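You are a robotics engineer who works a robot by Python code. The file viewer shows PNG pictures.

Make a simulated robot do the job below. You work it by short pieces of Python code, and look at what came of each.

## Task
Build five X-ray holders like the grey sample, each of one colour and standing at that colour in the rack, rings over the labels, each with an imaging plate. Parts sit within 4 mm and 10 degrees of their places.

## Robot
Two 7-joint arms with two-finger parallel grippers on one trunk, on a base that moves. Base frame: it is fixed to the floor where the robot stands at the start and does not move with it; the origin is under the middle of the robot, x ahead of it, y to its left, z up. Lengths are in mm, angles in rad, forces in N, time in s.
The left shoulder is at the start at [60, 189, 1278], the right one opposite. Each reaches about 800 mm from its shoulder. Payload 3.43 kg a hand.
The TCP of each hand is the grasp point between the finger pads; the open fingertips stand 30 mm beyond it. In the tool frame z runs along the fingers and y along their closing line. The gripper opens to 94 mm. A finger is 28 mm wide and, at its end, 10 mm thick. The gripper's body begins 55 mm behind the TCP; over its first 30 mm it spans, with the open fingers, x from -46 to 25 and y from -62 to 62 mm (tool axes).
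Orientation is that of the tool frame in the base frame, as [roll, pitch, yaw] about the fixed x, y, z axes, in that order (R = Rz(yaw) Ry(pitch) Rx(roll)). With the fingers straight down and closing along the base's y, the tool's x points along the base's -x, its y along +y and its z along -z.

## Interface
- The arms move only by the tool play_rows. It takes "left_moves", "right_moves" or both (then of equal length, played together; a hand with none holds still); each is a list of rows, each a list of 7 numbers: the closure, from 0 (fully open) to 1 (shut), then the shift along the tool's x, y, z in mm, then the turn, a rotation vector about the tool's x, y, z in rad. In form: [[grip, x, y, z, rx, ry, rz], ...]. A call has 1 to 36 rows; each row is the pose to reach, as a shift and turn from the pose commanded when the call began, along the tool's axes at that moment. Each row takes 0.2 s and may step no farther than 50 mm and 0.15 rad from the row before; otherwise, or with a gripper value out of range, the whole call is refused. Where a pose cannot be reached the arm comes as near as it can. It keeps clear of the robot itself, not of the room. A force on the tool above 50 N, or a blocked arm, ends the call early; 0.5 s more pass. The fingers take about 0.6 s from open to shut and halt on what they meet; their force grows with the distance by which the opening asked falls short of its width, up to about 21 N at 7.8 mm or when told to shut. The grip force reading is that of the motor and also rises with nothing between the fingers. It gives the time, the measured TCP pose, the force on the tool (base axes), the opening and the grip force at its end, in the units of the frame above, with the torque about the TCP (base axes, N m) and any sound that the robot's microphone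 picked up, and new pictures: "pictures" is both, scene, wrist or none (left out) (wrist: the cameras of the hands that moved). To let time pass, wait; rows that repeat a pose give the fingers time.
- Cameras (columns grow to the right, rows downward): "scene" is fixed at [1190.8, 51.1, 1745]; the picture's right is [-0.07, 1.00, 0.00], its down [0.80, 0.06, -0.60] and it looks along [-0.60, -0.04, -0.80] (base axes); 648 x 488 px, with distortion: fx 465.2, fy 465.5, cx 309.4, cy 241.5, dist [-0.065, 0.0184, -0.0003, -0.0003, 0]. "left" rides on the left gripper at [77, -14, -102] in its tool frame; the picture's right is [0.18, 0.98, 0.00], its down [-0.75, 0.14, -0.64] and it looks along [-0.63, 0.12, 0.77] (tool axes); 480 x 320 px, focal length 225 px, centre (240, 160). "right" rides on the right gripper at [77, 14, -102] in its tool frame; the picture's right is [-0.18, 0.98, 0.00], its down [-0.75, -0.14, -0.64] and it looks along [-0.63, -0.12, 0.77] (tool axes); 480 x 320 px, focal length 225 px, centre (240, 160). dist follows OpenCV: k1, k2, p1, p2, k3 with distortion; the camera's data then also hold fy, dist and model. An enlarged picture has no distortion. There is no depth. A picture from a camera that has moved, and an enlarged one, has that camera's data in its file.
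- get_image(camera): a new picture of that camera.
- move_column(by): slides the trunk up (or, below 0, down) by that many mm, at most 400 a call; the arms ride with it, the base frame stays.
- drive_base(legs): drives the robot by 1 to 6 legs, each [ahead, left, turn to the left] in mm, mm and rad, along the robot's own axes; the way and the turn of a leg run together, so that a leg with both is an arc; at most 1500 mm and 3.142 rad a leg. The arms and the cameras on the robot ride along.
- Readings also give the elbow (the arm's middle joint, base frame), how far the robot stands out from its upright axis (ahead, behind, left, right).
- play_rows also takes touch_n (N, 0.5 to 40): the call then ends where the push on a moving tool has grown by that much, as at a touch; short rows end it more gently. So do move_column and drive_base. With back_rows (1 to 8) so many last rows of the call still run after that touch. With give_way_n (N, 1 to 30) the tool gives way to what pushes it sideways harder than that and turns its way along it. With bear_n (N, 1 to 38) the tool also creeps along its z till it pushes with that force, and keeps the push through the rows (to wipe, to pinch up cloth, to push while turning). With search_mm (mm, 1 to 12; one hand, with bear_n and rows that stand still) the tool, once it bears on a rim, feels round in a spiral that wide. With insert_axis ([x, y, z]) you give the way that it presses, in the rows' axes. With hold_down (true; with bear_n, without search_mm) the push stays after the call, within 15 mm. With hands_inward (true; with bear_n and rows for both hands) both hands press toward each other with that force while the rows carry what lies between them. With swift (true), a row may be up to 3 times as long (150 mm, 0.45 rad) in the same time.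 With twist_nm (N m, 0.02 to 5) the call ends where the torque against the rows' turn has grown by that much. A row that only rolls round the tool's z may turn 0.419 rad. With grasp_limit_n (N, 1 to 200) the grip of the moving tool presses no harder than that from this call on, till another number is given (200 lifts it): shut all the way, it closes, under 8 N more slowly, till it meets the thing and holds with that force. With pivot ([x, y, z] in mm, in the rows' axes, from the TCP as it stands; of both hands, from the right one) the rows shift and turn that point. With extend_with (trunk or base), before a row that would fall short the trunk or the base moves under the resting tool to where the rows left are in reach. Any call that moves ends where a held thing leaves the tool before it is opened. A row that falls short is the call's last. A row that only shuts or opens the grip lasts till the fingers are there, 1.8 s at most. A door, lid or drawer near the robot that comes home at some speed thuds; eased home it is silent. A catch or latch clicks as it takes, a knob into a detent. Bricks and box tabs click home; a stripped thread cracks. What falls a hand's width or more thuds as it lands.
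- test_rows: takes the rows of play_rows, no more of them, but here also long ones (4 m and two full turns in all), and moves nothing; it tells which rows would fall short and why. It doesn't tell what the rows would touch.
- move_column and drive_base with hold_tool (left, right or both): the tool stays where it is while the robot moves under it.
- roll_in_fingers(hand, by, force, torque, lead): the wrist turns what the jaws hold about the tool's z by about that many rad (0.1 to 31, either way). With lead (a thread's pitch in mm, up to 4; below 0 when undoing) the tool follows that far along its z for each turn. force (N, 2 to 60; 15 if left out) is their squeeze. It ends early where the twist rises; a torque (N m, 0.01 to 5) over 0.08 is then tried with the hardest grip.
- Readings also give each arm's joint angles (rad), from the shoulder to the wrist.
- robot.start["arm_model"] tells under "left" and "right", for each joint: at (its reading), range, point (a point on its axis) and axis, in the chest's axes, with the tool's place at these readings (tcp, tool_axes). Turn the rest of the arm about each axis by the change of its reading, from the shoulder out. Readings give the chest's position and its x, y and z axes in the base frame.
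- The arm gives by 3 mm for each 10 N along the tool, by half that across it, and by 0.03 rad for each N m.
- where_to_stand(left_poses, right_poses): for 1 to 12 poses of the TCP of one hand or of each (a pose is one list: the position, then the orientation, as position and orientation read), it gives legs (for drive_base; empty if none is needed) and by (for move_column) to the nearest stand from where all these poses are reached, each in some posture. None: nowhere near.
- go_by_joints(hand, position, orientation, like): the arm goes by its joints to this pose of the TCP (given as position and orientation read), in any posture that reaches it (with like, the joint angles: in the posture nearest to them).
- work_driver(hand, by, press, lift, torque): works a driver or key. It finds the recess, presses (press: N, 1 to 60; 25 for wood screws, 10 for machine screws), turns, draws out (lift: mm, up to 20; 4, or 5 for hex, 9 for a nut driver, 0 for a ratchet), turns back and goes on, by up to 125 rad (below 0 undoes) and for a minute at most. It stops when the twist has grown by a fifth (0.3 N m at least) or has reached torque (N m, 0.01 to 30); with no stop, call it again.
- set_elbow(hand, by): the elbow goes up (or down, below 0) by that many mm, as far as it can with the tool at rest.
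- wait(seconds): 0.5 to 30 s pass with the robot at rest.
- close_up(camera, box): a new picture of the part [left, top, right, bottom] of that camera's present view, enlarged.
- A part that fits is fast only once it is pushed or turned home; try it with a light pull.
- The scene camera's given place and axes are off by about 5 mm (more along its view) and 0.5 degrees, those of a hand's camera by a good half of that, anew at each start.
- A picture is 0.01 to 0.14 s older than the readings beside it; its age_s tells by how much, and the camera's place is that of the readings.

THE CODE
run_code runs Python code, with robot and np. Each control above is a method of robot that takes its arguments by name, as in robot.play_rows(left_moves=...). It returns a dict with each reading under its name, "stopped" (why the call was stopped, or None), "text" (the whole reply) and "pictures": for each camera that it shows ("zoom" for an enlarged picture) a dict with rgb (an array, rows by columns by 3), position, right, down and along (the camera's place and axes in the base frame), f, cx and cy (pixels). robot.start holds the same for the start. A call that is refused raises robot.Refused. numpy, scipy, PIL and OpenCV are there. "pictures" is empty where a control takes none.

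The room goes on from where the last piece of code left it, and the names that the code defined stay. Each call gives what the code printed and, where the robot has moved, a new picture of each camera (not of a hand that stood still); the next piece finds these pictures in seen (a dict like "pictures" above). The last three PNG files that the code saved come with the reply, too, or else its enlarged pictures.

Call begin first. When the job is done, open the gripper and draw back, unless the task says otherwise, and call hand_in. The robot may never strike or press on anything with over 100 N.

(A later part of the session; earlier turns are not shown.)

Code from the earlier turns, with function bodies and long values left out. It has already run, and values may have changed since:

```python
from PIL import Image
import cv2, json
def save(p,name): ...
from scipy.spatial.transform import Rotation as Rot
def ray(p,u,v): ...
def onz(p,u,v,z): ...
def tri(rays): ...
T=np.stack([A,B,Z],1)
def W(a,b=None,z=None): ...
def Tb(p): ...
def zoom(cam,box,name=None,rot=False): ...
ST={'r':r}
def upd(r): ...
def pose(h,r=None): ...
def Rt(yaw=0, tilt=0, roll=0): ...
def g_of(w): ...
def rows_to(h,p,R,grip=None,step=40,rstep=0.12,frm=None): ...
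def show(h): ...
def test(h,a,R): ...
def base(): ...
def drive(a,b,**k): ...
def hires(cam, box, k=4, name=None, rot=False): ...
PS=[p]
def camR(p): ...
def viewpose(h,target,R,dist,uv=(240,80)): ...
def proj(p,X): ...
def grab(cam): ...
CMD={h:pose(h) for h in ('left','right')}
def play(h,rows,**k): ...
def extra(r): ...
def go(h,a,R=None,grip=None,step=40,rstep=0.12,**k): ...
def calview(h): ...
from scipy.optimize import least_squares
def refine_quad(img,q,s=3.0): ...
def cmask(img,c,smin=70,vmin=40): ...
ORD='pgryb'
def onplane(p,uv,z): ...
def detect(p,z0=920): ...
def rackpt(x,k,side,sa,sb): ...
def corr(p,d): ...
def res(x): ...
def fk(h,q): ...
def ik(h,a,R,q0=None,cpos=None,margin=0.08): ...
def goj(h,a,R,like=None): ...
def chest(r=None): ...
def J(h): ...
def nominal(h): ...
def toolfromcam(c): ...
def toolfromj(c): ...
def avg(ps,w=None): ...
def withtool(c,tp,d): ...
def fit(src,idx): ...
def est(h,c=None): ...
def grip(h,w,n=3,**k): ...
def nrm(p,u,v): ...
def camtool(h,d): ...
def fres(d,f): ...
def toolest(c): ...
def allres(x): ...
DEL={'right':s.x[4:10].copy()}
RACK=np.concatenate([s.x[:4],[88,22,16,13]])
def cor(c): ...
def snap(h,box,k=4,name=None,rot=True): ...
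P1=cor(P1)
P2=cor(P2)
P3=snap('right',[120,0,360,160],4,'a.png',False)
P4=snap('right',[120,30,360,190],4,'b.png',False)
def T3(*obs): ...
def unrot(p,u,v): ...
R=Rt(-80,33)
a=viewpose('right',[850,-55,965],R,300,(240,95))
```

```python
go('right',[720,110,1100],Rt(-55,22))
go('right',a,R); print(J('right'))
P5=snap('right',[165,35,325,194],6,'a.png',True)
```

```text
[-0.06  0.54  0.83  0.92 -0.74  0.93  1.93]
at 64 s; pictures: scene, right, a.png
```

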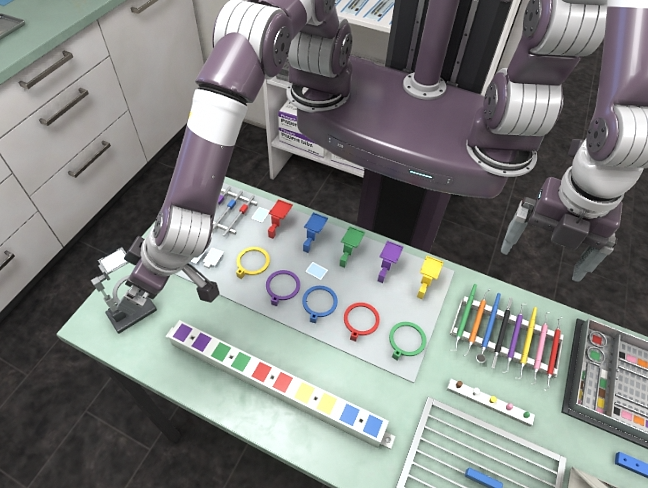

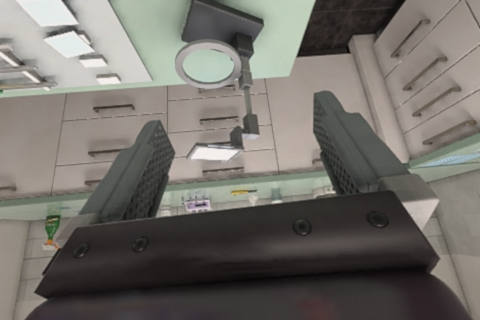

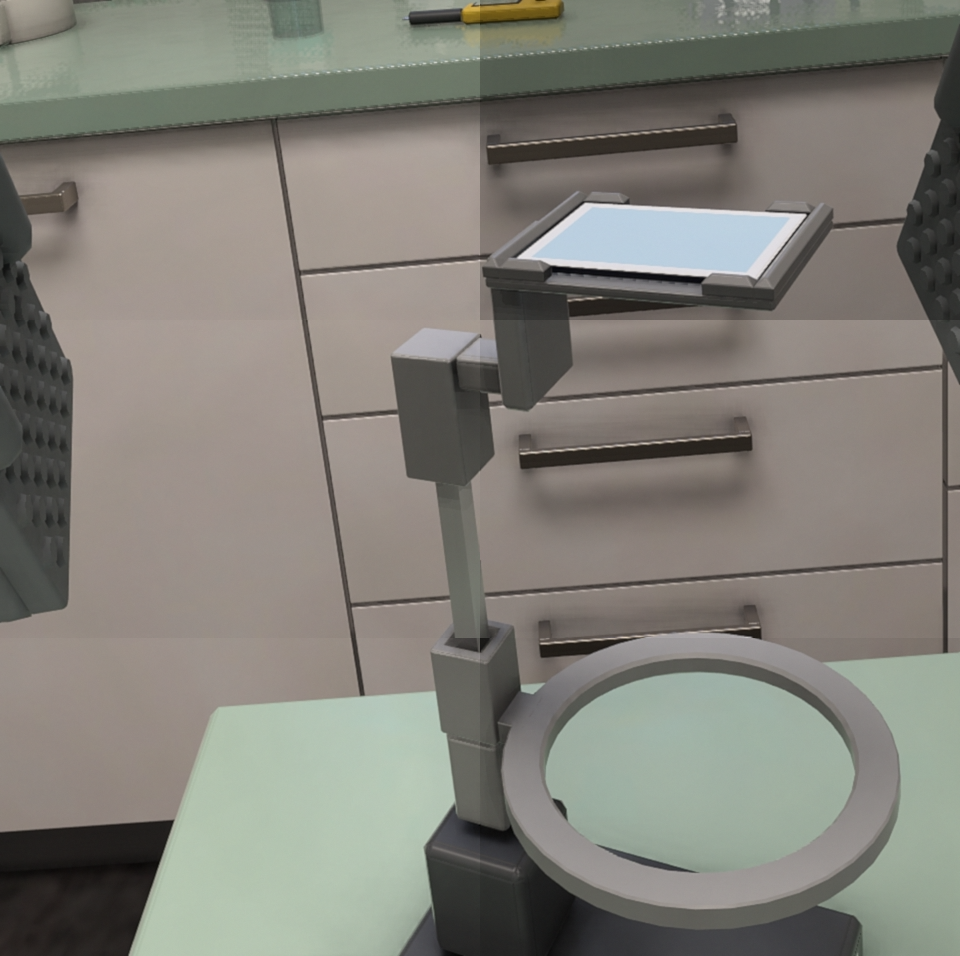

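```python
c=PS[0]; S0p=withtool(c,avg([toolfromcam(c),c['tool']]),DEL['right'])
def U(p,u,v): return unrot(p,u,v)
for n,a_,b_ in [('tray back+B',(483,270),(573,165)),('tray front+B',(775,297),(456,318)),('tray front-B',(833,208),(660,345)),('tray back-B',(580,193),(749,186)),
  ('plate front+B',(757,279),(485,302)),('plate front-B',(808,213),(643,328)),('plate back-B',(588,203),(726,194)),('plate back+B',(517,257),(582,179)),
  ('sleeve top front+B',(484,660),(713,430)),('sleeve top front-B',(514,627),(754,432)),('collar bottom',(502,830),(733,541)),('stand top',(517,872),(711,568)),('socket bottom front -B',(494,453),(737,318))]:
    print(n,T3(U(P5,*a_),U(S0p,*b_)))
def onvert(p,u,v,ab):
    o,d=ray(p,u,v); o=Tb(o);d=Tb(d); t=(np.array(ab)-o[:2])@d[:2]/(d[:2]@d[:2]); X=o+t*d; return X
ab=T3(U(P5,484,660),U(S0p,713,430))[0][:2]
for n,uv in dict(sock_top=(456,363),sock_bot=(468,485),sleeve_top=(484,660),sleeve_bot=(495,745),collar_bot=(502,830)).items(): print(n,onvert(*U(P5,*uv),ab))
```

```text
tray back+B (array([ 845.07,  -14.89, 1052.28]), [0.03, 0.03])
tray front+B (array([ 801.21,    5.25, 1051.56]), [0.08, 0.08])
tray front-B (array([ 785.24,  -29.89, 1052.54]), [0.11, 0.11])
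tray back-B (array([ 828.05,  -48.97, 1053.36]), [0.04, 0.04])
plate front+B (array([ 803.06,    0.12, 1052.69]), [0.16, 0.16])
plate front-B (array([ 789.97,  -27.25, 1052.9 ]), [0.14, 0.14])
plate back-B (array([ 826.84,  -44.33, 1052.86]), [0.09, 0.09])
plate back+B (array([ 839.22,  -16.86, 1052.95]), [0.38, 0.38])
sleeve top front+B (array([854.46, -33.  , 965.  ]), [0.11, 0.11])
sleeve top front-B (array([849.24, -42.65, 966.12]), [0.78, 0.78])
collar bottom (array([854.73, -33.44, 923.37]), [0.58, 0.58])
stand top (array([851.64, -26.85, 918.22]), [1.13, 1.13])
socket bottom front -B (array([ 848.81,  -42.93, 1004.29]), [0.15, 0.15])
sock_top [ 853.14  -33.14 1028.21]
sock_bot [ 853.59  -33.1  1003.39]
sleeve_top [854.53 -33.   965.11]
sleeve_bot [854.38 -33.01 945.14]
collar_bot [855.03 -32.94 924.39]
at 64 s; pictures: none, as the robot has not moved
```

```python
go('right',[720,110,1100],Rt(-55,22))
def hole(c): 
    k=ORD.index(c); return Tb(rackpt(RACK,k,0,0,0))
ROD=dict(g=-95,y=-61,p=-27,b=7,r=41)
def tcp_from_tip(tip,R): return np.array(tip,float)-30*Tb(R[:,2])
for bb in (250,350,450):
  print('base b',bb)
  for c in 'gypbr':
    R=Rt(0,-35); q,e=ik('right',tcp_from_tip([500,ROD[c],895],R),R,[0,.8,.3,1.7,0,.6,0],cpos=[288,bb,1278])
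    R=Rt(0,55); q2,e2=ik('right',tcp_from_tip(hole(c)+[0,0,18],R),R,[0,1.1,0,1.9,0,-.5,0],cpos=[288,bb,1278])
    print(c,q,round(e,1),q2,round(e2,1))
```

```text
base b 250
g [ 0.48  0.96  0.46  1.71 -0.49  0.61 -0.  ] 0.0 [-0.5   1.22  0.07  1.88  0.49 -0.98  0.02] 0.0
y [ 0.39  0.95  0.48  1.76 -0.42  0.57  0.03] 0.0 [-0.86  1.42 -0.12  1.47  1.12 -0.75 -0.41] 0.0
p [ 0.28  0.94  0.49  1.79 -0.33  0.53  0.05] 0.0 [-0.25  1.18  0.14  1.96  0.22 -1.09  0.04] 0.0
b [ 0.17  0.93  0.5   1.82 -0.22  0.5   0.04] 0.0 [-0.97  1.62 -0.2   1.04  1.57 -0.74 -0.88] 0.0
r [ 0.06  0.94  0.49  1.84 -0.08  0.48  0.02] 0.0 [-0.71  1.29 -0.02  1.72  0.77 -0.85 -0.12] 0.0
base b 350
g [ 0.71  1.07  0.34  1.55 -0.58  0.76 -0.18] 0.0 [-0.21  1.18  0.14  1.97  0.19 -1.1   0.03] 0.0
y [ 0.64  1.02  0.39  1.61 -0.57  0.71 -0.11] 0.0 [-0.68  1.28 -0.01  1.75  0.73 -0.87 -0.1 ] 0.0
p [ 0.57  0.99  0.43  1.67 -0.53  0.66 -0.05] 0.0 [ 0.08  1.17  0.15  1.98 -0.08 -1.12 -0.02] 0.0
b [ 0.48  0.96  0.46  1.72 -0.49  0.61 -0.  ] 0.0 [-0.84  1.39 -0.11  1.52  1.07 -0.76 -0.36] 0.0
r [ 0.38  0.95  0.48  1.76 -0.42  0.57  0.03] 0.0 [-0.47  1.21  0.08  1.89  0.45 -1.    0.02] 0.0
base b 450
g [ 0.88  1.42 -0.22  1.55 -0.61  0.88 -0.38] 6.5 [ 0.12  1.17  0.15  1.98 -0.12 -1.12 -0.02] 0.0
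y [ 0.83  1.17  0.24  1.39 -0.59  0.87 -0.33] 0.0 [-0.44  1.2   0.09  1.91  0.41 -1.02  0.03] 0.0
p [ 0.77  1.11  0.29  1.47 -0.59  0.81 -0.25] 0.0 [ 0.39  1.2   0.1   1.92 -0.38 -1.03 -0.03] 0.0
b [ 0.71  1.06  0.34  1.55 -0.58  0.76 -0.18] 0.0 [-0.66  1.27  0.01  1.78  0.69 -0.89 -0.07] 0.0
r [ 0.64  1.02  0.39  1.62 -0.56  0.7  -0.11] 0.0 [-0.17  1.17  0.15  1.97  0.15 -1.11  0.03] 0.0
at 66 s; pictures: scene, right
```

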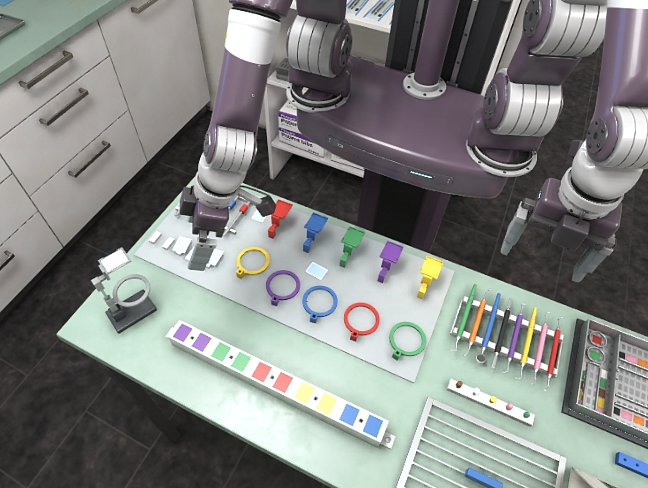

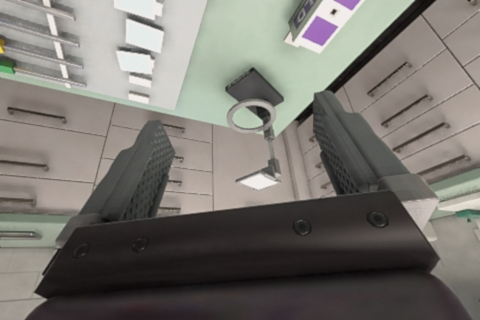

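```python
def now(h):
    p=grab(h); c=dict(p); c['cam']=h; r=ST['r']; c['tool']=pose(h); c['joints']=r[h+'_joint angles']; c['chest']=(r['chest position'],r['chest axes'])
    return cor(c)
def tip(tp): return Tb(tp[0]+30*tp[1][:,2])
def sync(h):
    c=now(h); e=Tb(c['tp'][0]-CMD[h][0]); er=Rot.from_matrix(CMD[h][1].T@c['tp'][1]).as_rotvec()*1000
    CMD[h]=c['tp']; return e,er
def gotip(h,t,R,**k): return go(h,tcp_from_tip(t,R),R,**k)
def F(h='right'): return Tb(ST['r'][h+'_wrist_force'])
go('right',[600,85,1050],Rt(0,0),grip=1.0)
gotip('right',[540,85,900],Rt(0,0)); print(sync('right'),J('right'))
gotip('right',[540,85,890],Rt(0,0)); print(tip(now('right')['tp']),F())
for z in (887,886,885,884,883,882,881):
    r=gotip('right',[540,85,z],Rt(0,0),touch_n=6); print(z,tip(now('right')['tp']),F())
    if r['stopped'] or F()[2]>3.5: break
gotip('right',[540,85,905],Rt(0,0))
```

```text
(array([-1.15, -0.93,  1.  ]), array([-0.46, -0.38,  2.02])) [ 0.36  0.53  0.89  1.98  0.   -0.26 -0.37]
[540.22  85.08 889.49] [ 0.15 -0.37  0.9 ]
887 [539.56  84.86 886.96] [-0.45  0.03  0.2 ]
886 [540.37  84.84 885.47] [ 0.74 -0.24 -0.1 ]
885 [539.83  84.95 884.77] [-0.35  0.07  0.2 ]
884 [540.06  85.48 884.36] [-0.51 -0.86  1.1 ]
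883 [540.27  85.25 884.61] [ 0.77 -1.09  5.6 ]
at 74 s; pictures: scene, right
```

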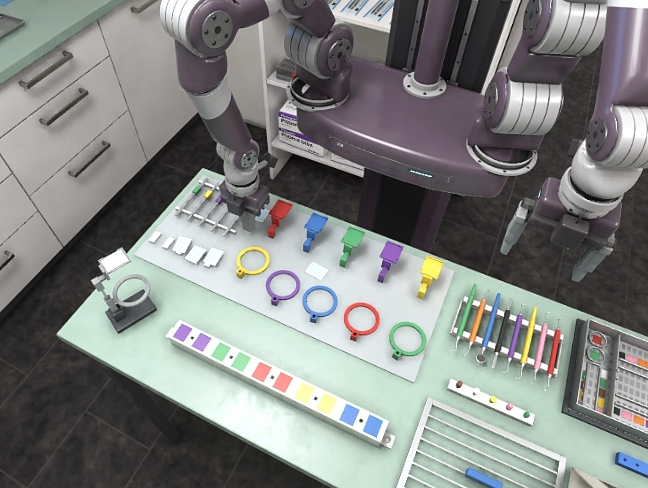

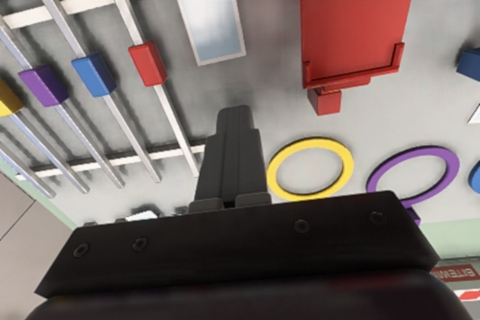

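```python
MAT=884.5
def box(c,half,Rb=np.eye(3)):
    s_=np.array([[i,j,k] for i in(-1,1) for j in(-1,1) for k in(-1,1)],float)
    return np.array(c)+(s_*half)@Rb.T
EDG=[(0,1),(2,3),(4,5),(6,7),(0,2),(1,3),(4,6),(5,7),(0,4),(1,5),(2,6),(3,7)]
def pt(p,X): return proj(p,np.atleast_2d(X)@T.T)
def overlay(p,boxes=(),lines=(),pts=(),name='a.png',rot=False,gamma=1.0,col=(255,0,255),crop=None,scale=1):
    im=(255*(p['rgb']/255.)**gamma).astype(np.uint8).copy()
    if scale!=1: im=cv2.resize(im,None,fx=scale,fy=scale,interpolation=cv2.INTER_CUBIC)
    def ln(a,b): cv2.line(im,tuple(np.round((a*scale-.5)*16).astype(int)),tuple(np.round((b*scale-.5)*16).astype(int)),col,1,cv2.LINE_AA,4)
    for b in boxes:
        q=pt(p,b)
        for i,j in EDG: ln(q[i],q[j])
    for l in lines:
        q=pt(p,l)
        for i in range(len(q)-1): ln(q[i],q[i+1])
    for X in pts:
        q=pt(p,X)[0]; ln(q-[4,0],q+[4,0]); ln(q-[0,4],q+[0,4])
    if crop is not None: im=im[crop[1]:crop[3],crop[0]:crop[2]]
    if rot: im=im[::-1,::-1]
    if name: Image.fromarray(np.ascontiguousarray(im)).save(name)
    return im
def Rz(a): return Rot.from_euler('z',a).as_matrix()
def hull_sd(q,P):
    h=cv2.convexHull(q.astype(np.float32),returnPoints=False)[:,0]; v=q[h]; m=v.mean(0)
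    d=np.roll(v,-1,0)-v; n=np.stack([d[:,1],-d[:,0]],1); n/=np.linalg.norm(n,axis=1)[:,None]+1e-9
    n*=np.sign(np.sum(n*(v-m),1))[:,None]
    return ((P[:,None]-v[None])*n[None]).sum(2).max(1)
def blob(p,c,X,smin=70):
    m=cmask(p['rgb'],c,smin,25); m=cv2.morphologyEx(m,cv2.MORPH_OPEN,np.ones((3,3),np.uint8))
    q=pt(p,X)[0]; cs=[k for k in cv2.findContours(m,cv2.RETR_EXTERNAL,cv2.CHAIN_APPROX_NONE)[0] if cv2.contourArea(k)>200]
    k=max(cs,key=lambda k:cv2.pointPolygonTest(k,(float(q[0]),float(q[1])),True)); return k[:,0]+.5
def rodboxes(a,b,yaw,z=895.5):
    Rb=Rz(yaw); c=np.array([a,b,z]); return [box(c,[11,6,6],Rb),box(c+Rb@[21,0,0],[70,3,3],Rb)]
def fitrod(p,c):
    P=blob(p,c,[496,ROD[c],901])
    s=least_squares(lambda x:hull_sd(pt(p,rodboxes(*x)[0]),P)+0.5,[496,ROD[c],0],loss='soft_l1',x_scale=[1,1,.05]); return s.x,np.median(abs(s.fun))
def around(h,X,hw,hh):
    q=pt(now(h),X)[0]; return [q[0]-hw,q[1]-hh,q[0]+hw,q[1]+hh]
RP=Rt(0,-35)
gotip('right',[540,70,990],Rt(0,0),grip=g_of(24))
gotip('right',[512,41,940],RP); print(sync('right'),J('right'))
p=snap('right',[180,0,300,160],4)
x,e=fitrod(p,'r'); print(x,e); overlay(p,rodboxes(*x))
```

```text
(array([ 1.47,  0.07, -0.38]), array([-0.68,  4.01, -2.08])) [ 0.36  0.76  0.53  1.78 -0.34  0.68 -0.04]
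[495.46  41.2    0.01] 1.1555675267825576
at 78 s; pictures: scene, right, a.png
```

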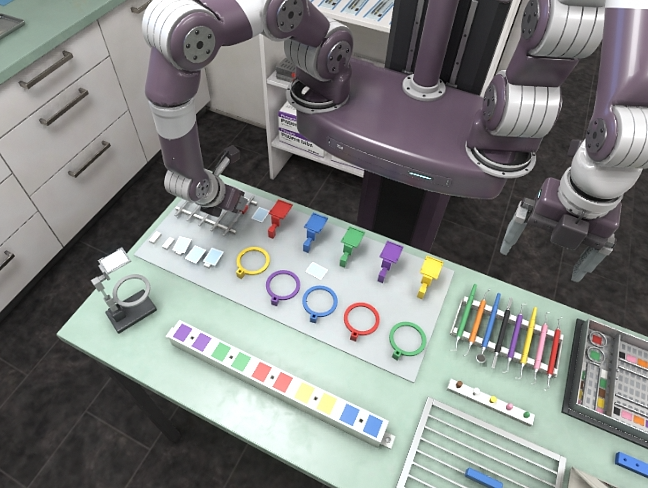

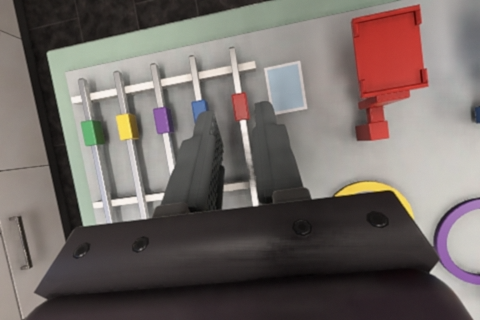

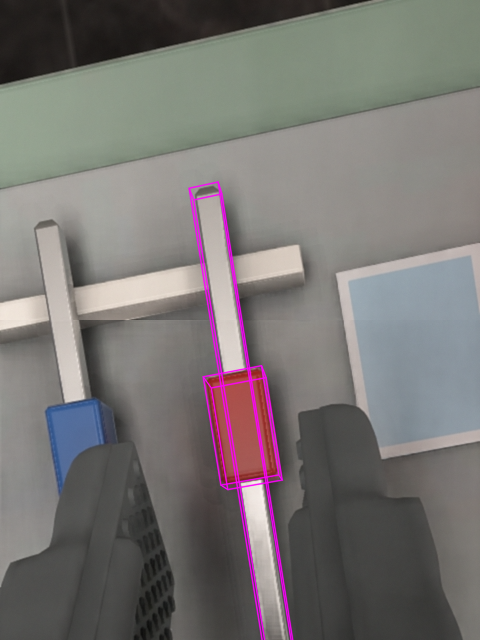

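```python
YW=np.degrees(0.0045)
RP=Rt(YW,-35)
def pickrod(x):
    t=np.array([x[0]+4,x[1],895.0])
    gotip('right',t+[0,0,15],RP); print(sync('right'))
    r=gotip('right',t,RP,touch_n=6); print(tip(now('right')['tp']),F())
    if r['stopped']: return False
    play('right',[[g_of(15),0,0,0,0,0,0]]*2)
    grip('right',0,4); show('right')
    gotip('right',t+[0,0,10],RP,step=5); gotip('right',t+[0,0,60],RP); show('right'); return True
pickrod(x)
p=snap('right',[180,0,300,160],4,'a.png',False)
```

```text
(array([-0.98,  1.36, -1.28]), array([ 5.05, -3.21, -3.75]))
[500.9   40.52 896.07] [-0.1  0.5 -0.4]
right pos [517.93  40.78 920.4 ] z [-0.57 -0.   -0.82] y [-0.  1. -0.] F [-1.21  0.58  0.9 ] w 10.9 gf 21.2 t 82.2
right pos [518.75  40.9  981.1 ] z [-0.58 -0.   -0.82] y [ 0.  1. -0.] F [-0.7 -0.4 -0.2] w 10.9 gf 20.9 t 83.9
at 84 s; pictures: scene, right, a.png
```

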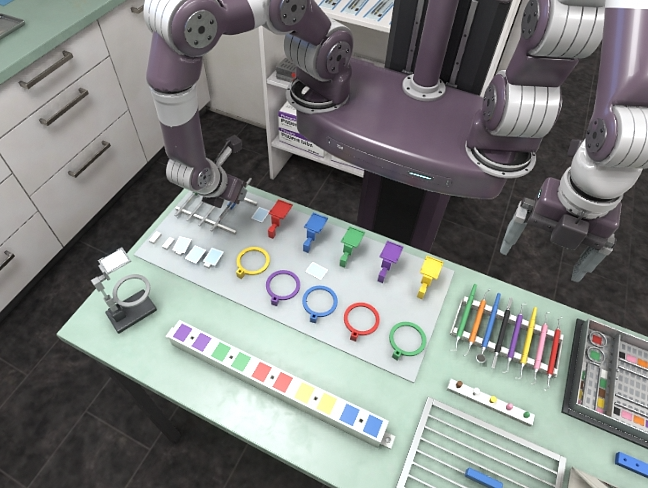

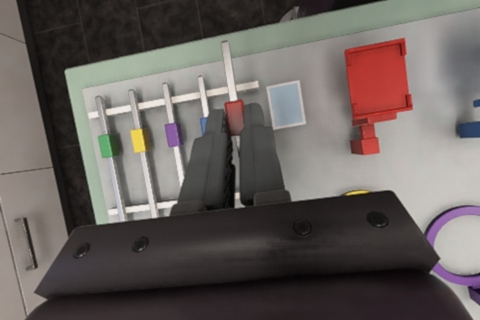

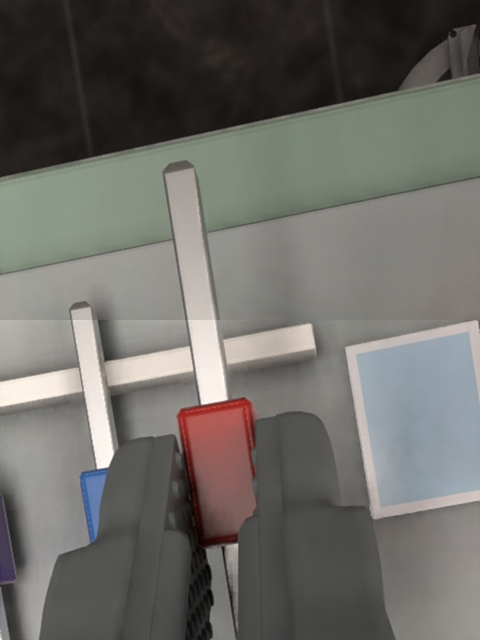

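```python
def sync(h,k=0.5):
    c=now(h); p0,R0=CMD[h]; e=c['tp'][0]-p0; er=Rot.from_matrix(R0.T@c['tp'][1]).as_rotvec()
    CMD[h]=(p0+k*e,R0@Rot.from_rotvec(k*er).as_matrix()); return Tb(e),er*1000
def jpath(h,q0,q1,pts):
    c,Ca=chest(); out=[]
    for s_ in np.linspace(0,1,7):
        p,R,_=fk(h,q0+(q1-q0)*s_); out.append(np.concatenate([Tb(c+Ca@(p+R@np.array(x))) for x in pts]))
    return np.array(out)
RI=Rt(YW,55)
ud=np.array([np.cos(np.radians(35)),0,np.sin(np.radians(35))])  # toward the short end, tool frame
RODTIP=np.array([0,0,30.])+53*ud
def tcp_for(pt_tool,target,R): return np.array(target,float)-Tb(R@pt_tool)
gotip('right',[530,41,1040],RP)
a=tcp_for(RODTIP,hole('r')+[0,0,70],RI)
q1,e=ik('right',a,RI,[0,1.1,0,1.9,0,-.6,0]); print(a,q1,e)
print(jpath('right',J('right'),q1,[RODTIP,RODTIP-140*ud,[90,15,-100]]))
```

```text
[ 811.1   309.65 1060.03] [-0.47  0.89  0.02  2.13  0.5  -0.87 -0.06] 0.00048025526448992894
[[ 477.02   41.29 1040.51  617.01   41.28 1040.55  530.81   56.26 1198.64]
 [ 548.66   84.2   988.56  683.5    87.07 1026.11  557.79   98.48 1155.4 ]
 [ 621.6   131.65  953.94  741.82  135.11 1025.59  586.49  144.33 1117.43]
 [ 690.87  180.27  937.4   788.54  182.83 1037.67  614.78  191.76 1086.4 ]
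 [ 752.1   227.23  938.66  820.97  228.38 1060.54  640.6   238.67 1063.4 ]
 [ 801.48  270.66  956.67  837.14  270.79 1092.05  662.08  283.22 1049.05]
 [ 835.66  309.77  989.82  835.66  309.77 1129.82  677.48  324.06 1043.66]]
at 85 s; pictures: scene, right
```

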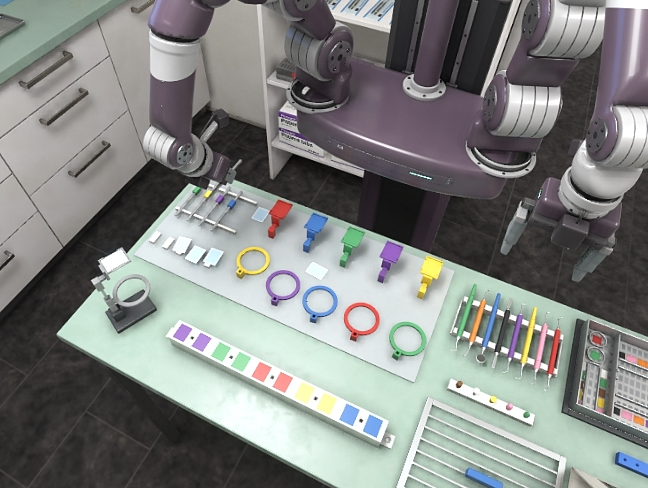

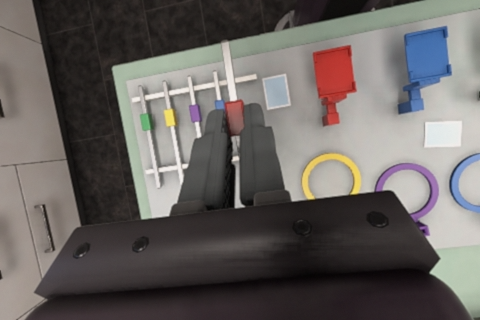

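```python
def swing(c):
    gotip('right',[545,max(ROD[c],0),1075],RP)
    a=tcp_for(RODTIP,hole(c)+[-55,0,100],RI)
    q1,e=ik('right',a,RI,[0,0.9,0,2.0,0,-.8,0]); pa=jpath('right',J('right'),q1,[RODTIP,RODTIP-140*ud]); print(q1,round(e,1),'minz',pa[:,2].min(),'max a',pa[:,[0,3]].max())
    assert e<1 and pa[:,2].min()>960 and pa[:,[0,3]].max()<805
    goj('right',a,RI,q1)
    go('right',tcp_for(RODTIP,hole(c)+[0,0,40],RI),RI); sync('right')
    go('right',tcp_for(RODTIP,hole(c)+[0,0,12],RI),RI); print(sync('right'),J('right')); show('right')
swing('r')
def toolpt(p,x): return Tb(p['tp'][0]+p['tp'][1]@np.array(x))
def heldrod(p,tipt,u):
    Rb=T.T@p['tp'][1]@np.stack([-u,[0,1,0],np.cross(-u,[0,1,0])],1); t=toolpt(p,tipt)
    return [box(t+Rb@[49,0,0],[11,5.8,5.8],Rb),box(t+Rb@[70,0,0],[70,2.9,2.9],Rb)]
def sq(c,ha,hb=None,yaw=0.0045):
    hb=hb or ha
    return np.array(c)+np.array([[-ha,-hb,0],[ha,-hb,0],[ha,hb,0],[-ha,hb,0],[-ha,-hb,0]])@Rz(yaw).T
def racklines(c):
    h=hole(c); return [sq(h,5.5),sq(h+[-.1,22,0],16,13),sq(h+[.1,-22,0],16,13)]
p=snap('right',[150,0,310,106],6)
overlay(p,heldrod(p,RODTIP,ud),racklines('r'),rot=True);
```

```text
[-0.56  0.75  0.08  2.31  0.55 -0.95 -0.01] 0.0 minz 965.5771167792491 max a 792.5181466984667
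Traceback (most recent call last):
  File "code32", line 10, in <module>
    swing('r')
    ~~~~~^^^^^
  File "code32", line 7, in swing
    goj('right',a,RI,q1)
    ~~~^^^^^^^^^^^^^^^^^
  File "code14", line 24, in goj
    r=upd(robot.go_by_joints(hand=h,position=[float(v) for v in W(a)],orientation=[float(v) for v in Rot.from_matrix(R).as_euler('xyz')],like=[float(v) for v in like]))
          ~~~~~~~~~~~~~~~~~~^^^^^^^^^^^^^^^^^^^^^^^^^^^^^^^^^^^^^^^^^^^^^^^^^^^^^^^^^^^^^^^^^^^^^^^^^^^^^^^^^^^^^^^^^^^^^^^^^^^^^^^^^^^^^^^^^^^^^^^^^^^^^^^^^^^^^^^^^^^
Refused: it found no way there; nothing moved
at 87 s; pictures: scene, right
```

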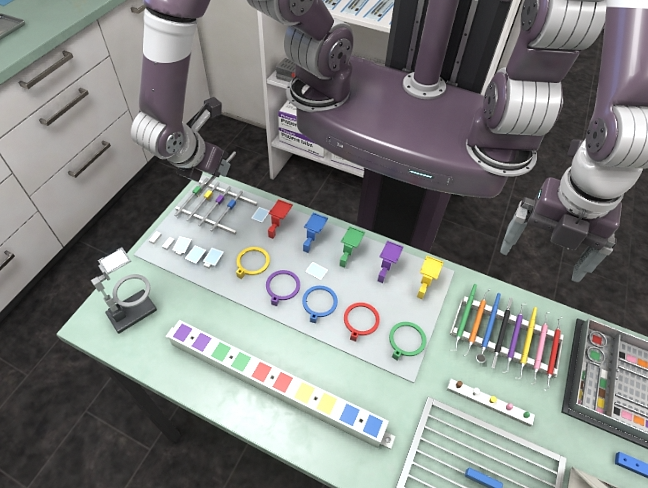

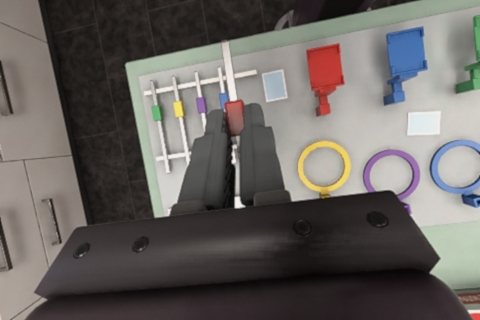

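```python
go('right',[600,161,1090],Rt(0,-15)); print(J('right'))
go('right',[690,161,1080],Rt(0,20)); print(J('right'))
go('right',[760,161,1070],Rt(0,55)); print(J('right'))
go('right',tcp_for(RODTIP,hole('r')+[-45,0,70],RI),RI); print(J('right'))
def over(c):
    go('right',tcp_for(RODTIP,hole(c)+[0,0,40],RI),RI); sync('right')
    go('right',tcp_for(RODTIP,hole(c)+[0,0,12],RI),RI); print(sync('right'),J('right')); show('right')
over('r')
def toolpt(p,x): return Tb(p['tp'][0]+p['tp'][1]@np.array(x))
def heldrod(p,tipt,u):
    Rb=T.T@p['tp'][1]@np.stack([-u,[0,1,0],np.cross(-u,[0,1,0])],1); t=toolpt(p,tipt)
    return [box(t+Rb@[49,0,0],[11,5.8,5.8],Rb),box(t+Rb@[70,0,0],[70,2.9,2.9],Rb)]
def sq(c,ha,hb=None,yaw=0.0045):
    hb=hb or ha
    return np.array(c)+np.array([[-ha,-hb,0],[ha,-hb,0],[ha,hb,0],[-ha,hb,0],[-ha,-hb,0]])@Rz(yaw).T
def racklines(c):
    h=hole(c); return [sq(h,5.5),sq(h+[-.1,22,0],16,13),sq(h+[.1,-22,0],16,13)]
p=snap('right',[150,0,310,106],6)
overlay(p,heldrod(p,RODTIP,ud),racklines('r'),rot=True);
```

```text
[-0.01  0.45  0.15  2.21  0.01  0.59  0.  ]
[-0.01  0.38  0.29  2.26 -0.01 -0.14  0.01]
[-0.01  0.53  0.54  2.15  0.01 -1.04  0.  ]
[-0.54  0.62  0.48  2.    0.54 -0.93 -0.02]
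(array([ 0.97, -1.58, -0.05]), array([4.51, 1.86, 1.73])) [-0.47  0.85  0.47  1.76  0.48 -0.9  -0.04]
right pos [ 812.34  307.57 1002.3 ] z [ 0.82  0.   -0.58] y [-0.  1. -0.] F [ 0.19  0.08 -0.5 ] w 10.9 gf 20.7 t 96.2
at 96 s; pictures: scene, right, a.png
```

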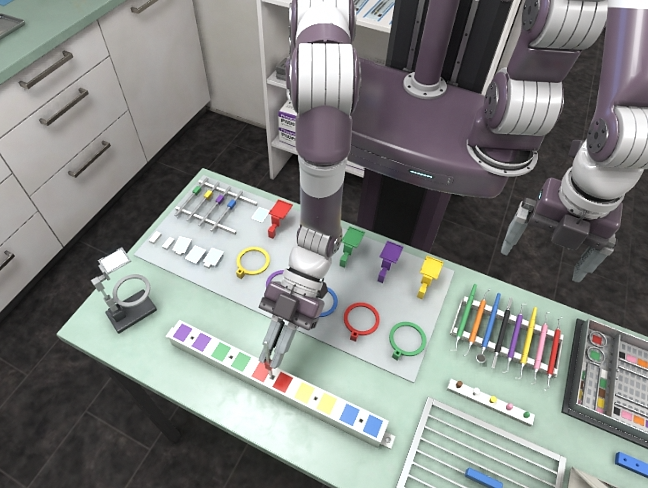

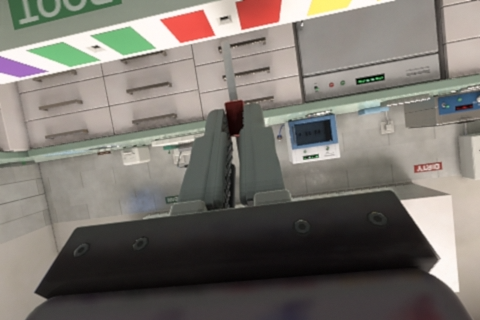

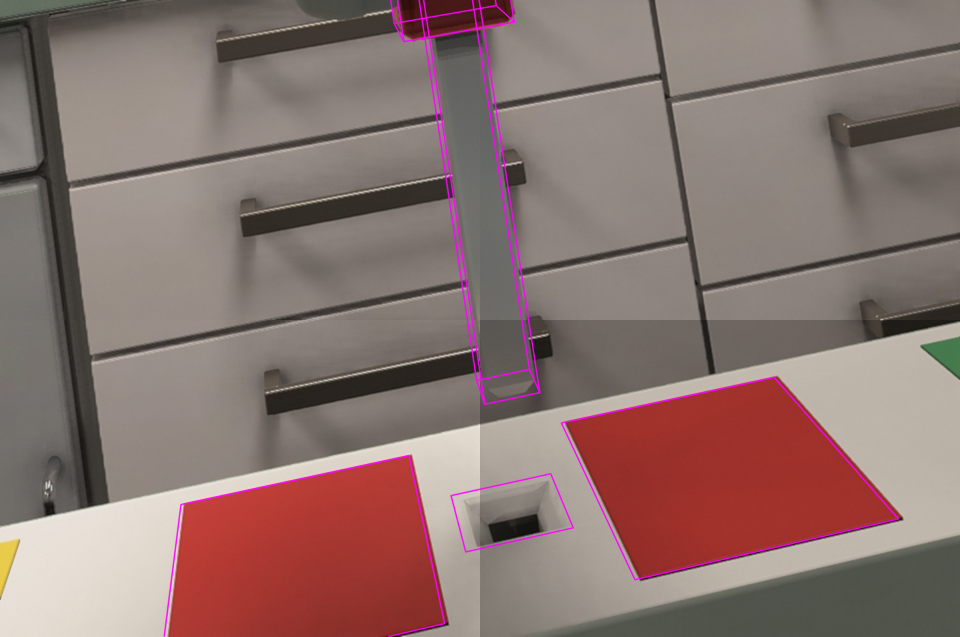

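```python
def loc(p):
    # refine the tool pose of a picture on the rack's colour squares
    det=[]
    for k,c in enumerate(ORD):
        for side in (-1,1):
            ids=[(k,side,sa,sb) for sa,sb in((-1,-1),(1,-1),(1,1),(-1,1))]
            X=np.array([rackpt(RACK,*i) for i in ids]); 
            if ((X-p['position'])@p['along']).min()<30: continue
            q=proj(p,X)
            if q.min()<3 or q[:,0].max()>p['rgb'].shape[1]-3 or q[:,1].max()>p['rgb'].shape[0]-3: continue
            sat=cv2.cvtColor(p['rgb'],cv2.COLOR_RGB2HSV)[...,1]; im=np.dstack([sat]*3)
            q=refine_quad(im,q,14); q=None if q is None else refine_quad(im,q,4)
            if q is not None: det+=list(zip(X,q))
    if not det: print('no squares'); return p
    X=np.array([d[0] for d in det]); Q=np.array([d[1] for d in det]); raw=dict(p); 
    def mk(e):
        tq=(p['tp'][0]+e[:3],p['tp'][1]@Rot.from_rotvec(e[3:]).as_matrix()); q=withtool(raw,tq,DEL[p['cam']]); q['tp']=tq; return q
    s=least_squares(lambda e:np.concatenate([(proj(mk(e),X)-Q).ravel()/1.0,e[:3]/.5,e[3:]/.001]),np.zeros(6),x_scale=[1,1,1,.002,.002,.002])
    print('loc',len(det),Tb(s.x[:3]),s.x[3:]*1000,'rms',np.sqrt(np.mean(s.fun[:-6]**2)).round(2)); return mk(s.x)
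def shift(h,d,hold=2,step=40,**k):
    p0,R0=CMD[h]; rows=rows_to(h,p0+W(d),R0,None,step,frm=CMD[h]); return play(h,rows+[rows[-1]]*hold,**k)
def Fm(h='right'):
    r=ST['r']; ks=[k for k in r if k.startswith(h) and 'mean' in k]
    return Tb(r[ks[0]]) if ks else F(h)
q=loc(p); t=toolpt(q,RODTIP); d=hole('r')-t; print(t,d)
r=shift('right',[d[0],d[1],d[2]+3],hold=3); print(r['text'][-900:])
for i in range(4):
    r=shift('right',[0,0,-3],hold=3,touch_n=6); print(toolpt(now('right'),RODTIP),Fm(),Tb(r['right_torque']))
    if r['stopped']: break
```

```text
loc 4 [ 0.39  0.36 -0.11] [0.07 0.33 0.29] rms 0.61
[836.88 308.35 931.6 ] [ -1.21   1.41 -11.78]
5]
left_mean force: [-0.16, 0.31, 0.25]
left_torque: [-0.02, -0.02, 0.0]
left_gripper_width: 94.0
left_gripper_force: 0.0
left_joint angles: [0.415, 0.056, -0.035, 2.34, 0.002, 0.78, -0.417]
left_elbow: [573.5, 362.8, 1598.1]
right_position: [867.0, -20.7, 993.6]
right_orientation: [-3.139, 0.958, 2.753]
right_wrist_force: [-0.1, 0.0, 1.2]
right_mean force: [0.0, -0.22, -0.33]
right_torque: [0.01, -0.01, -0.02]
right_gripper_width: 10.9
right_gripper_force: 20.6
right_joint angles: [-0.475, 0.878, 0.476, 1.738, 0.483, -0.916, -0.028]
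right_elbow: [660.8, 38.7, 1380.4]
right joints allow a turn about the tool's z of: [2.967, -2.967]
trunk travel left (down, up): [-851.0, 139.0]
robot x, y, heading: [397.9, 217.0, -0.396]
stands out: [558.0, 253.0, 357.0, 276.0]
chest position: [399.5, 215.4, 1278.8]
chest axes: [[0.9219, -0.3874, -0.0013], [0.3874, 0.9219, -0.0008], [0.0015, 0.0003, 1.0]]
[834.69 310.12 921.77] [ 0.18 -0.15 -0.2 ] [ 0.01 -0.01  0.02]
[835.01 309.77 917.92] [0.45 0.03 0.35] [-0.02 -0.03  0.01]
[835.4  309.79 914.31] [ 1.24 -0.39 -0.55] [-0.08 -0.09 -0.01]
[835.81 309.83 912.65] [ 1.78 -0.43  0.11] [ 0.02 -0.11  0.03]
at 101 s; pictures: scene, right
```

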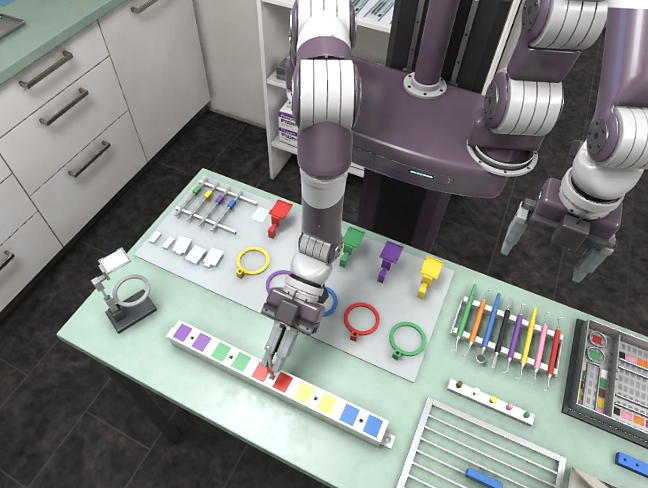

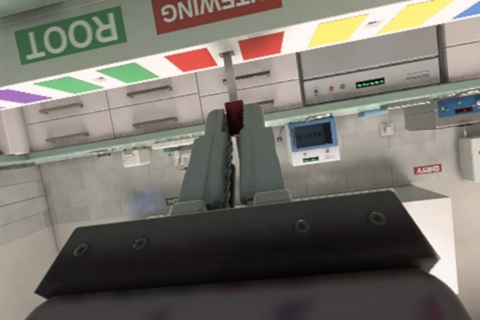

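```python
def descend(ptool,zend,dz=4,fmax=8,h='right',gain=0.2,zfine=None,verbose=True):
    log=[]
    for i in range(40):
        z=toolpt({'tp':CMD[h]},ptool)[2]
        if z<=zend+0.05: break
        f=Fm(h); lat=np.where(abs(f[:2])>0.6,np.clip(gain*f[:2],-.7,.7),0)
        st=min(dz if (zfine is None or z-dz>=zfine) else max(1.0,z-zfine),z-zend)
        r=shift(h,[lat[0],lat[1],-st],hold=3,touch_n=fmax+4)
        t=toolpt(now(h),ptool); f=Fm(h)
        if verbose: print(round(z-st,1),t,f,Tb(r[h+'_torque']),[e for e in extra(r) if 'sound' in e or 'click' in e])
        if r['stopped'] or f[2]>fmax or np.linalg.norm(f[:2])>8: break
    return t,f
descend(RODTIP,882,zfine=890);
```

```text
907.0 [835.01 309.38 908.33] [ 0.76  0.33 -0.46] [ 0.14 -0.02  0.06] []
903.0 [835.4  309.22 903.9 ] [ 0.46  0.06 -0.66] [0.   0.   0.02] []
899.0 [835.66 309.42 899.6 ] [-0.28  0.9   0.19] [0.05 0.02 0.02] []
895.0 [835.67 309.45 896.21] [-0.14 -0.39 -0.12] [-0.04 -0.01  0.  ] []
891.0 [835.98 309.99 892.03] [-0.18 -0.56 -0.33] [-0.01 -0.   -0.04] []
890.0 [835.88 309.64 890.85] [-0.19 -0.92 -0.14] [-0.03  0.03 -0.03] []
889.0 [835.44 310.15 889.69] [-0.2  -0.78  0.35] [-0.01  0.05 -0.03] []
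888.0 [835.73 309.62 889.52] [ 1.12 -0.3   0.06] [-0.02 -0.04  0.01] []
887.0 [835.42 309.99 888.22] [ 0.34 -0.44 -0.09] [-0.01  0.02 -0.04] []
886.0 [836.13 309.56 886.27] [ 0.17 -0.59 -0.25] [-0.05 -0.    0.  ] []
885.0 [835.77 309.82 885.81] [-0.65  0.73 -0.26] [0.06 0.04 0.  ] []
884.0 [836.21 310.41 885.71] [-0.58 -0.37  2.55] [-0.08 -0.04 -0.02] []
883.0 [836.18 310.36 885.59] [-1.45  0.05  5.19] [ 0.   -0.01 -0.02] []
882.0 [836.74 309.95 884.58] [-1.06 -1.66  7.63] [-0.11 -0.1   0.02] []
at 115 s; pictures: scene, right
```

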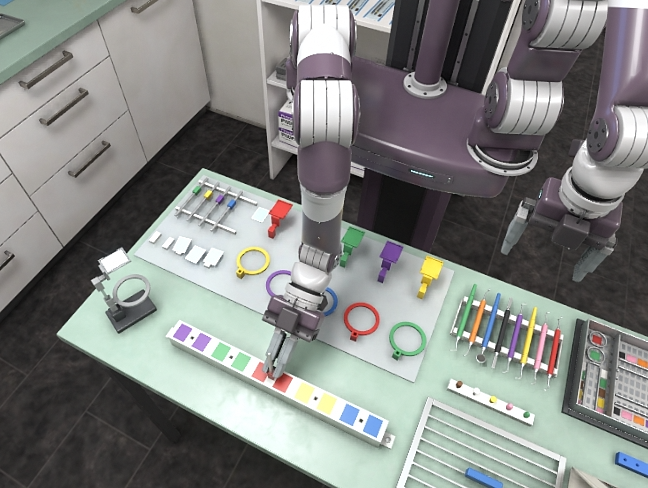

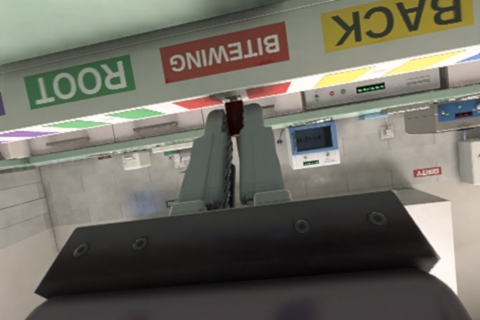

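```python
def release_rod():
    shift('right',[0,0,2],hold=1)
    grip('right',26,4)
    shift('right',[-40,0,25],hold=0); shift('right',[-25,0,60],hold=0)
def to_rods(c):
    go('right',[760,161,1070],Rt(0,55),grip=g_of(24)); go('right',[690,161,1080],Rt(0,20)); go('right',[600,161,1090],Rt(0,-15))
    gotip('right',[525,ROD[c],1010],RP); sync('right')
    gotip('right',[512,ROD[c],940],RP); sync('right'); print(J('right'))
    p=snap('right',[180,0,300,160],4); x,e=fitrod(p,c); print(c,x,e); return p,x,e
release_rod()
p=snap('right',[180,0,300,160],4,'b.png')
p,x,e=to_rods('b'); overlay(p,rodboxes(*x));
```

```text
[ 0.46  0.88  0.35  1.84 -0.43  0.67 -0.05]
b [495.66   7.31   0.03] 2.038081675505273
at 126 s; pictures: scene, right, b.png, a.png
```

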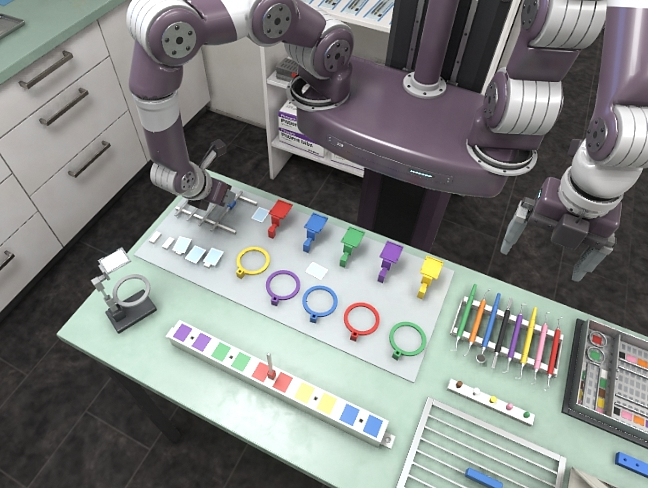

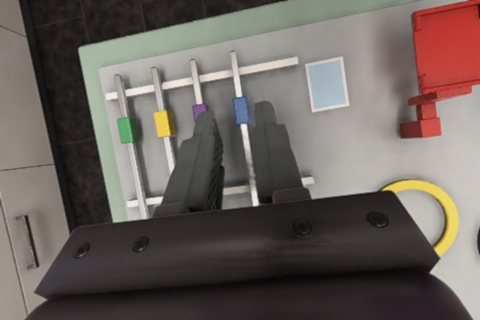

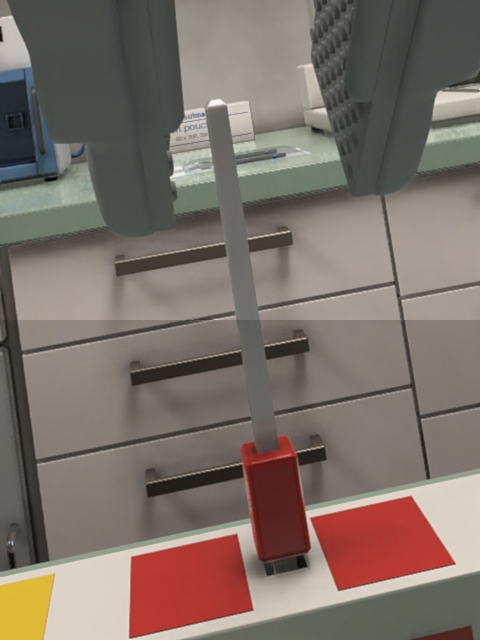

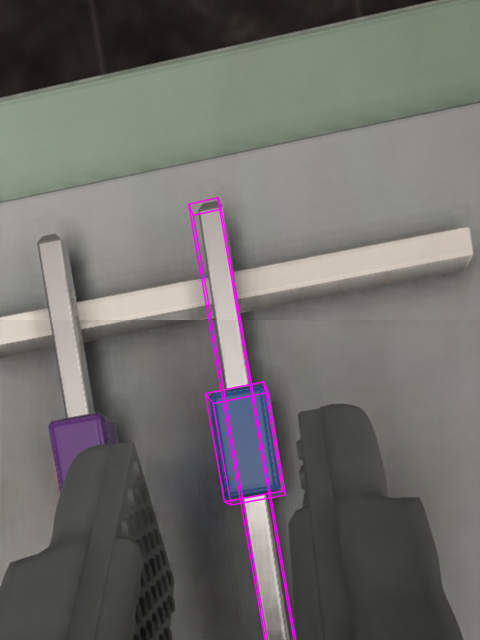

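```python
CMD['left']=pose('left'); go('left',[540,740,1220],Rt(0,0))
def carry(c):
    gotip('right',[530,ROD[c],1020],RP)
    go('right',[600,161,1090],Rt(0,-15)); go('right',[690,161,1080],Rt(0,20)); go('right',[755,161,1070],Rt(0,55))
    r=go('right',tcp_for(RODTIP,hole(c)+[-45,0,70],RI),RI)
    assert not extra(r)
    over(c)
    p=snap('right',[150,0,310,106],6); q=loc(p); return q
def pickrod(x):
    t=np.array([x[0]+4,x[1],895.0])
    gotip('right',t+[0,0,15],RP); sync('right',.3)
    r=gotip('right',t,RP,touch_n=6); print(tip(now('right')['tp']),F())
    if r['stopped']: return False
    play('right',[[g_of(15),0,0,0,0,0,0]]*2)
    grip('right',0,4); show('right')
    gotip('right',t+[0,0,10],RP,step=5); gotip('right',t+[0,0,60],RP); return 10<ST['r']['right_gripper_width']<12
assert pickrod(x)
q=carry('b'); overlay(q,heldrod(q,RODTIP,ud),racklines('b'),rot=True,crop=(240,0,720,640));
```

```text
[501.25   7.64 894.85] [-0.13  0.05 -0.4 ]
right pos [518.68   8.88 918.5 ] z [-0.57 -0.01 -0.82] y [-0.    1.   -0.01] F [-0.88  0.83  1.4 ] w 11.2 gf 21.0 t 131.8
(array([0.17, 0.16, 1.23]), array([0.59, 1.36, 0.41])) [-0.83  0.87  0.73  1.05  1.23 -0.69 -0.58]
right pos [ 811.2   485.96 1003.5 ] z [ 0.82  0.   -0.57] y [-0.  1. -0.] F [-0.46  1.11  0.  ] w 11.2 gf 21.0 t 144.4
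loc 4 [ 0.11 -0.22 -0.13] [0.15 0.31 0.02] rms 0.44
at 144 s; pictures: scene, right, left, a.png
```

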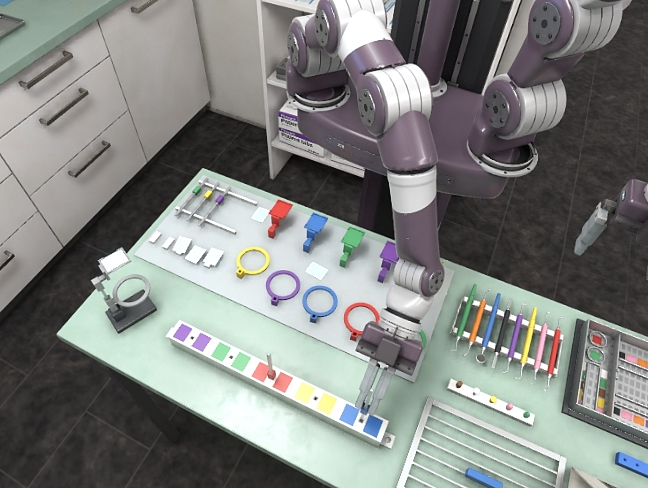

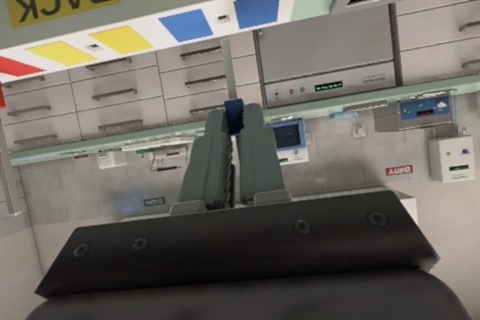

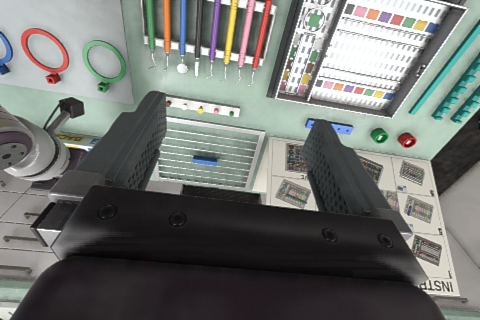

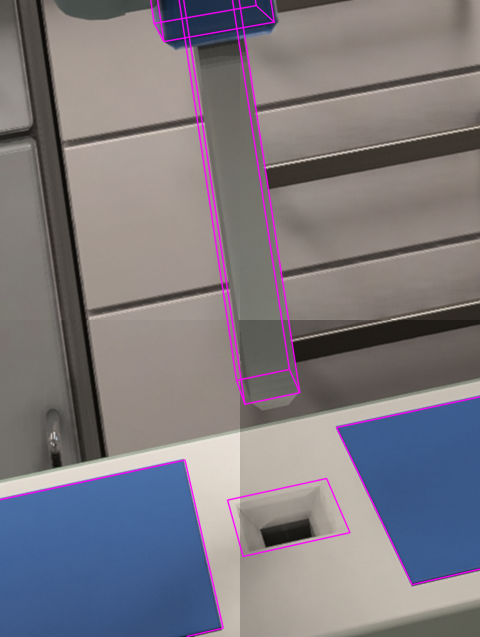

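```python
def plant(c,q):
    t=toolpt(q,RODTIP); d=hole(c)-t; print('corr',d[:2])
    shift('right',[d[0],d[1],d[2]+3],hold=3)
    t,f=descend(RODTIP,881,dz=5,zfine=888,fmax=5,verbose=False); print(c,'end',t,f)
    return 883<t[2]<889 and f[2]>3
assert plant('b',q)
release_rod()
p,x,e=to_rods('p'); overlay(p,rodboxes(*x),crop=(100,150,400,560));
```

```text
corr [-0.16  0.09]
b end [837.09 485.45 886.08] [-0.03  0.14  5.86]
[ 0.54  0.73  0.67  1.55 -0.44  0.78 -0.15]
p [495.82 -26.44   0.05] 2.6351381293910894
at 169 s; pictures: scene, right, a.png
```

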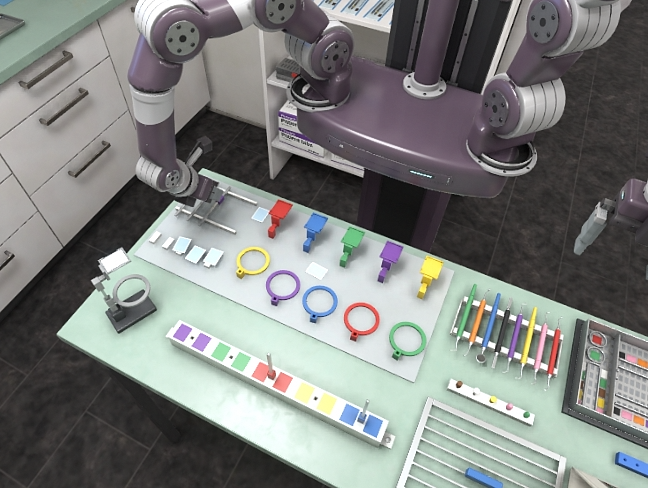

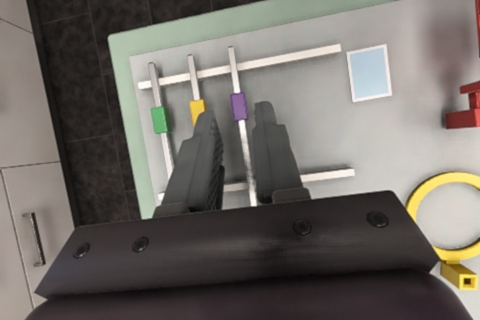

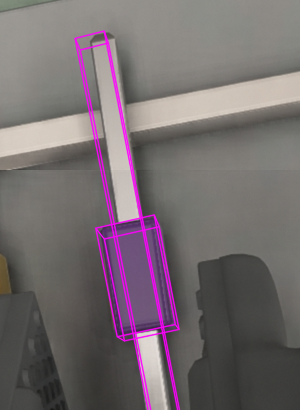

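```python
assert pickrod(x)
q=carry('p'); overlay(q,heldrod(q,RODTIP,ud),racklines('p'),rot=True,crop=(300,0,660,400));
```

```text
[500.49 -26.77 894.08] [-0.41 -0.06  0.3 ]
right pos [517.98 -26.32 917.8 ] z [-0.58 -0.   -0.82] y [-0.01  1.    0.  ] F [0.07 0.35 0.9 ] w 10.8 gf 20.8 t 172.6
(array([-1.61, -1.31, -0.05]), array([ 1.32, -0.47, -0.83])) [ 0.09  0.51  1.04  1.49 -0.11 -0.86  0.01]
right pos [ 810.26  132.29 1001.7 ] z [ 0.82  0.   -0.57] y [-0.  1. -0.] F [-0.17  0.15  0.1 ] w 10.8 gf 21.1 t 183.5
loc 4 [ 0.13  0.68 -0.48] [-0.07  0.33  0.3 ] rms 0.47
at 183 s; pictures: scene, right, a.png
```

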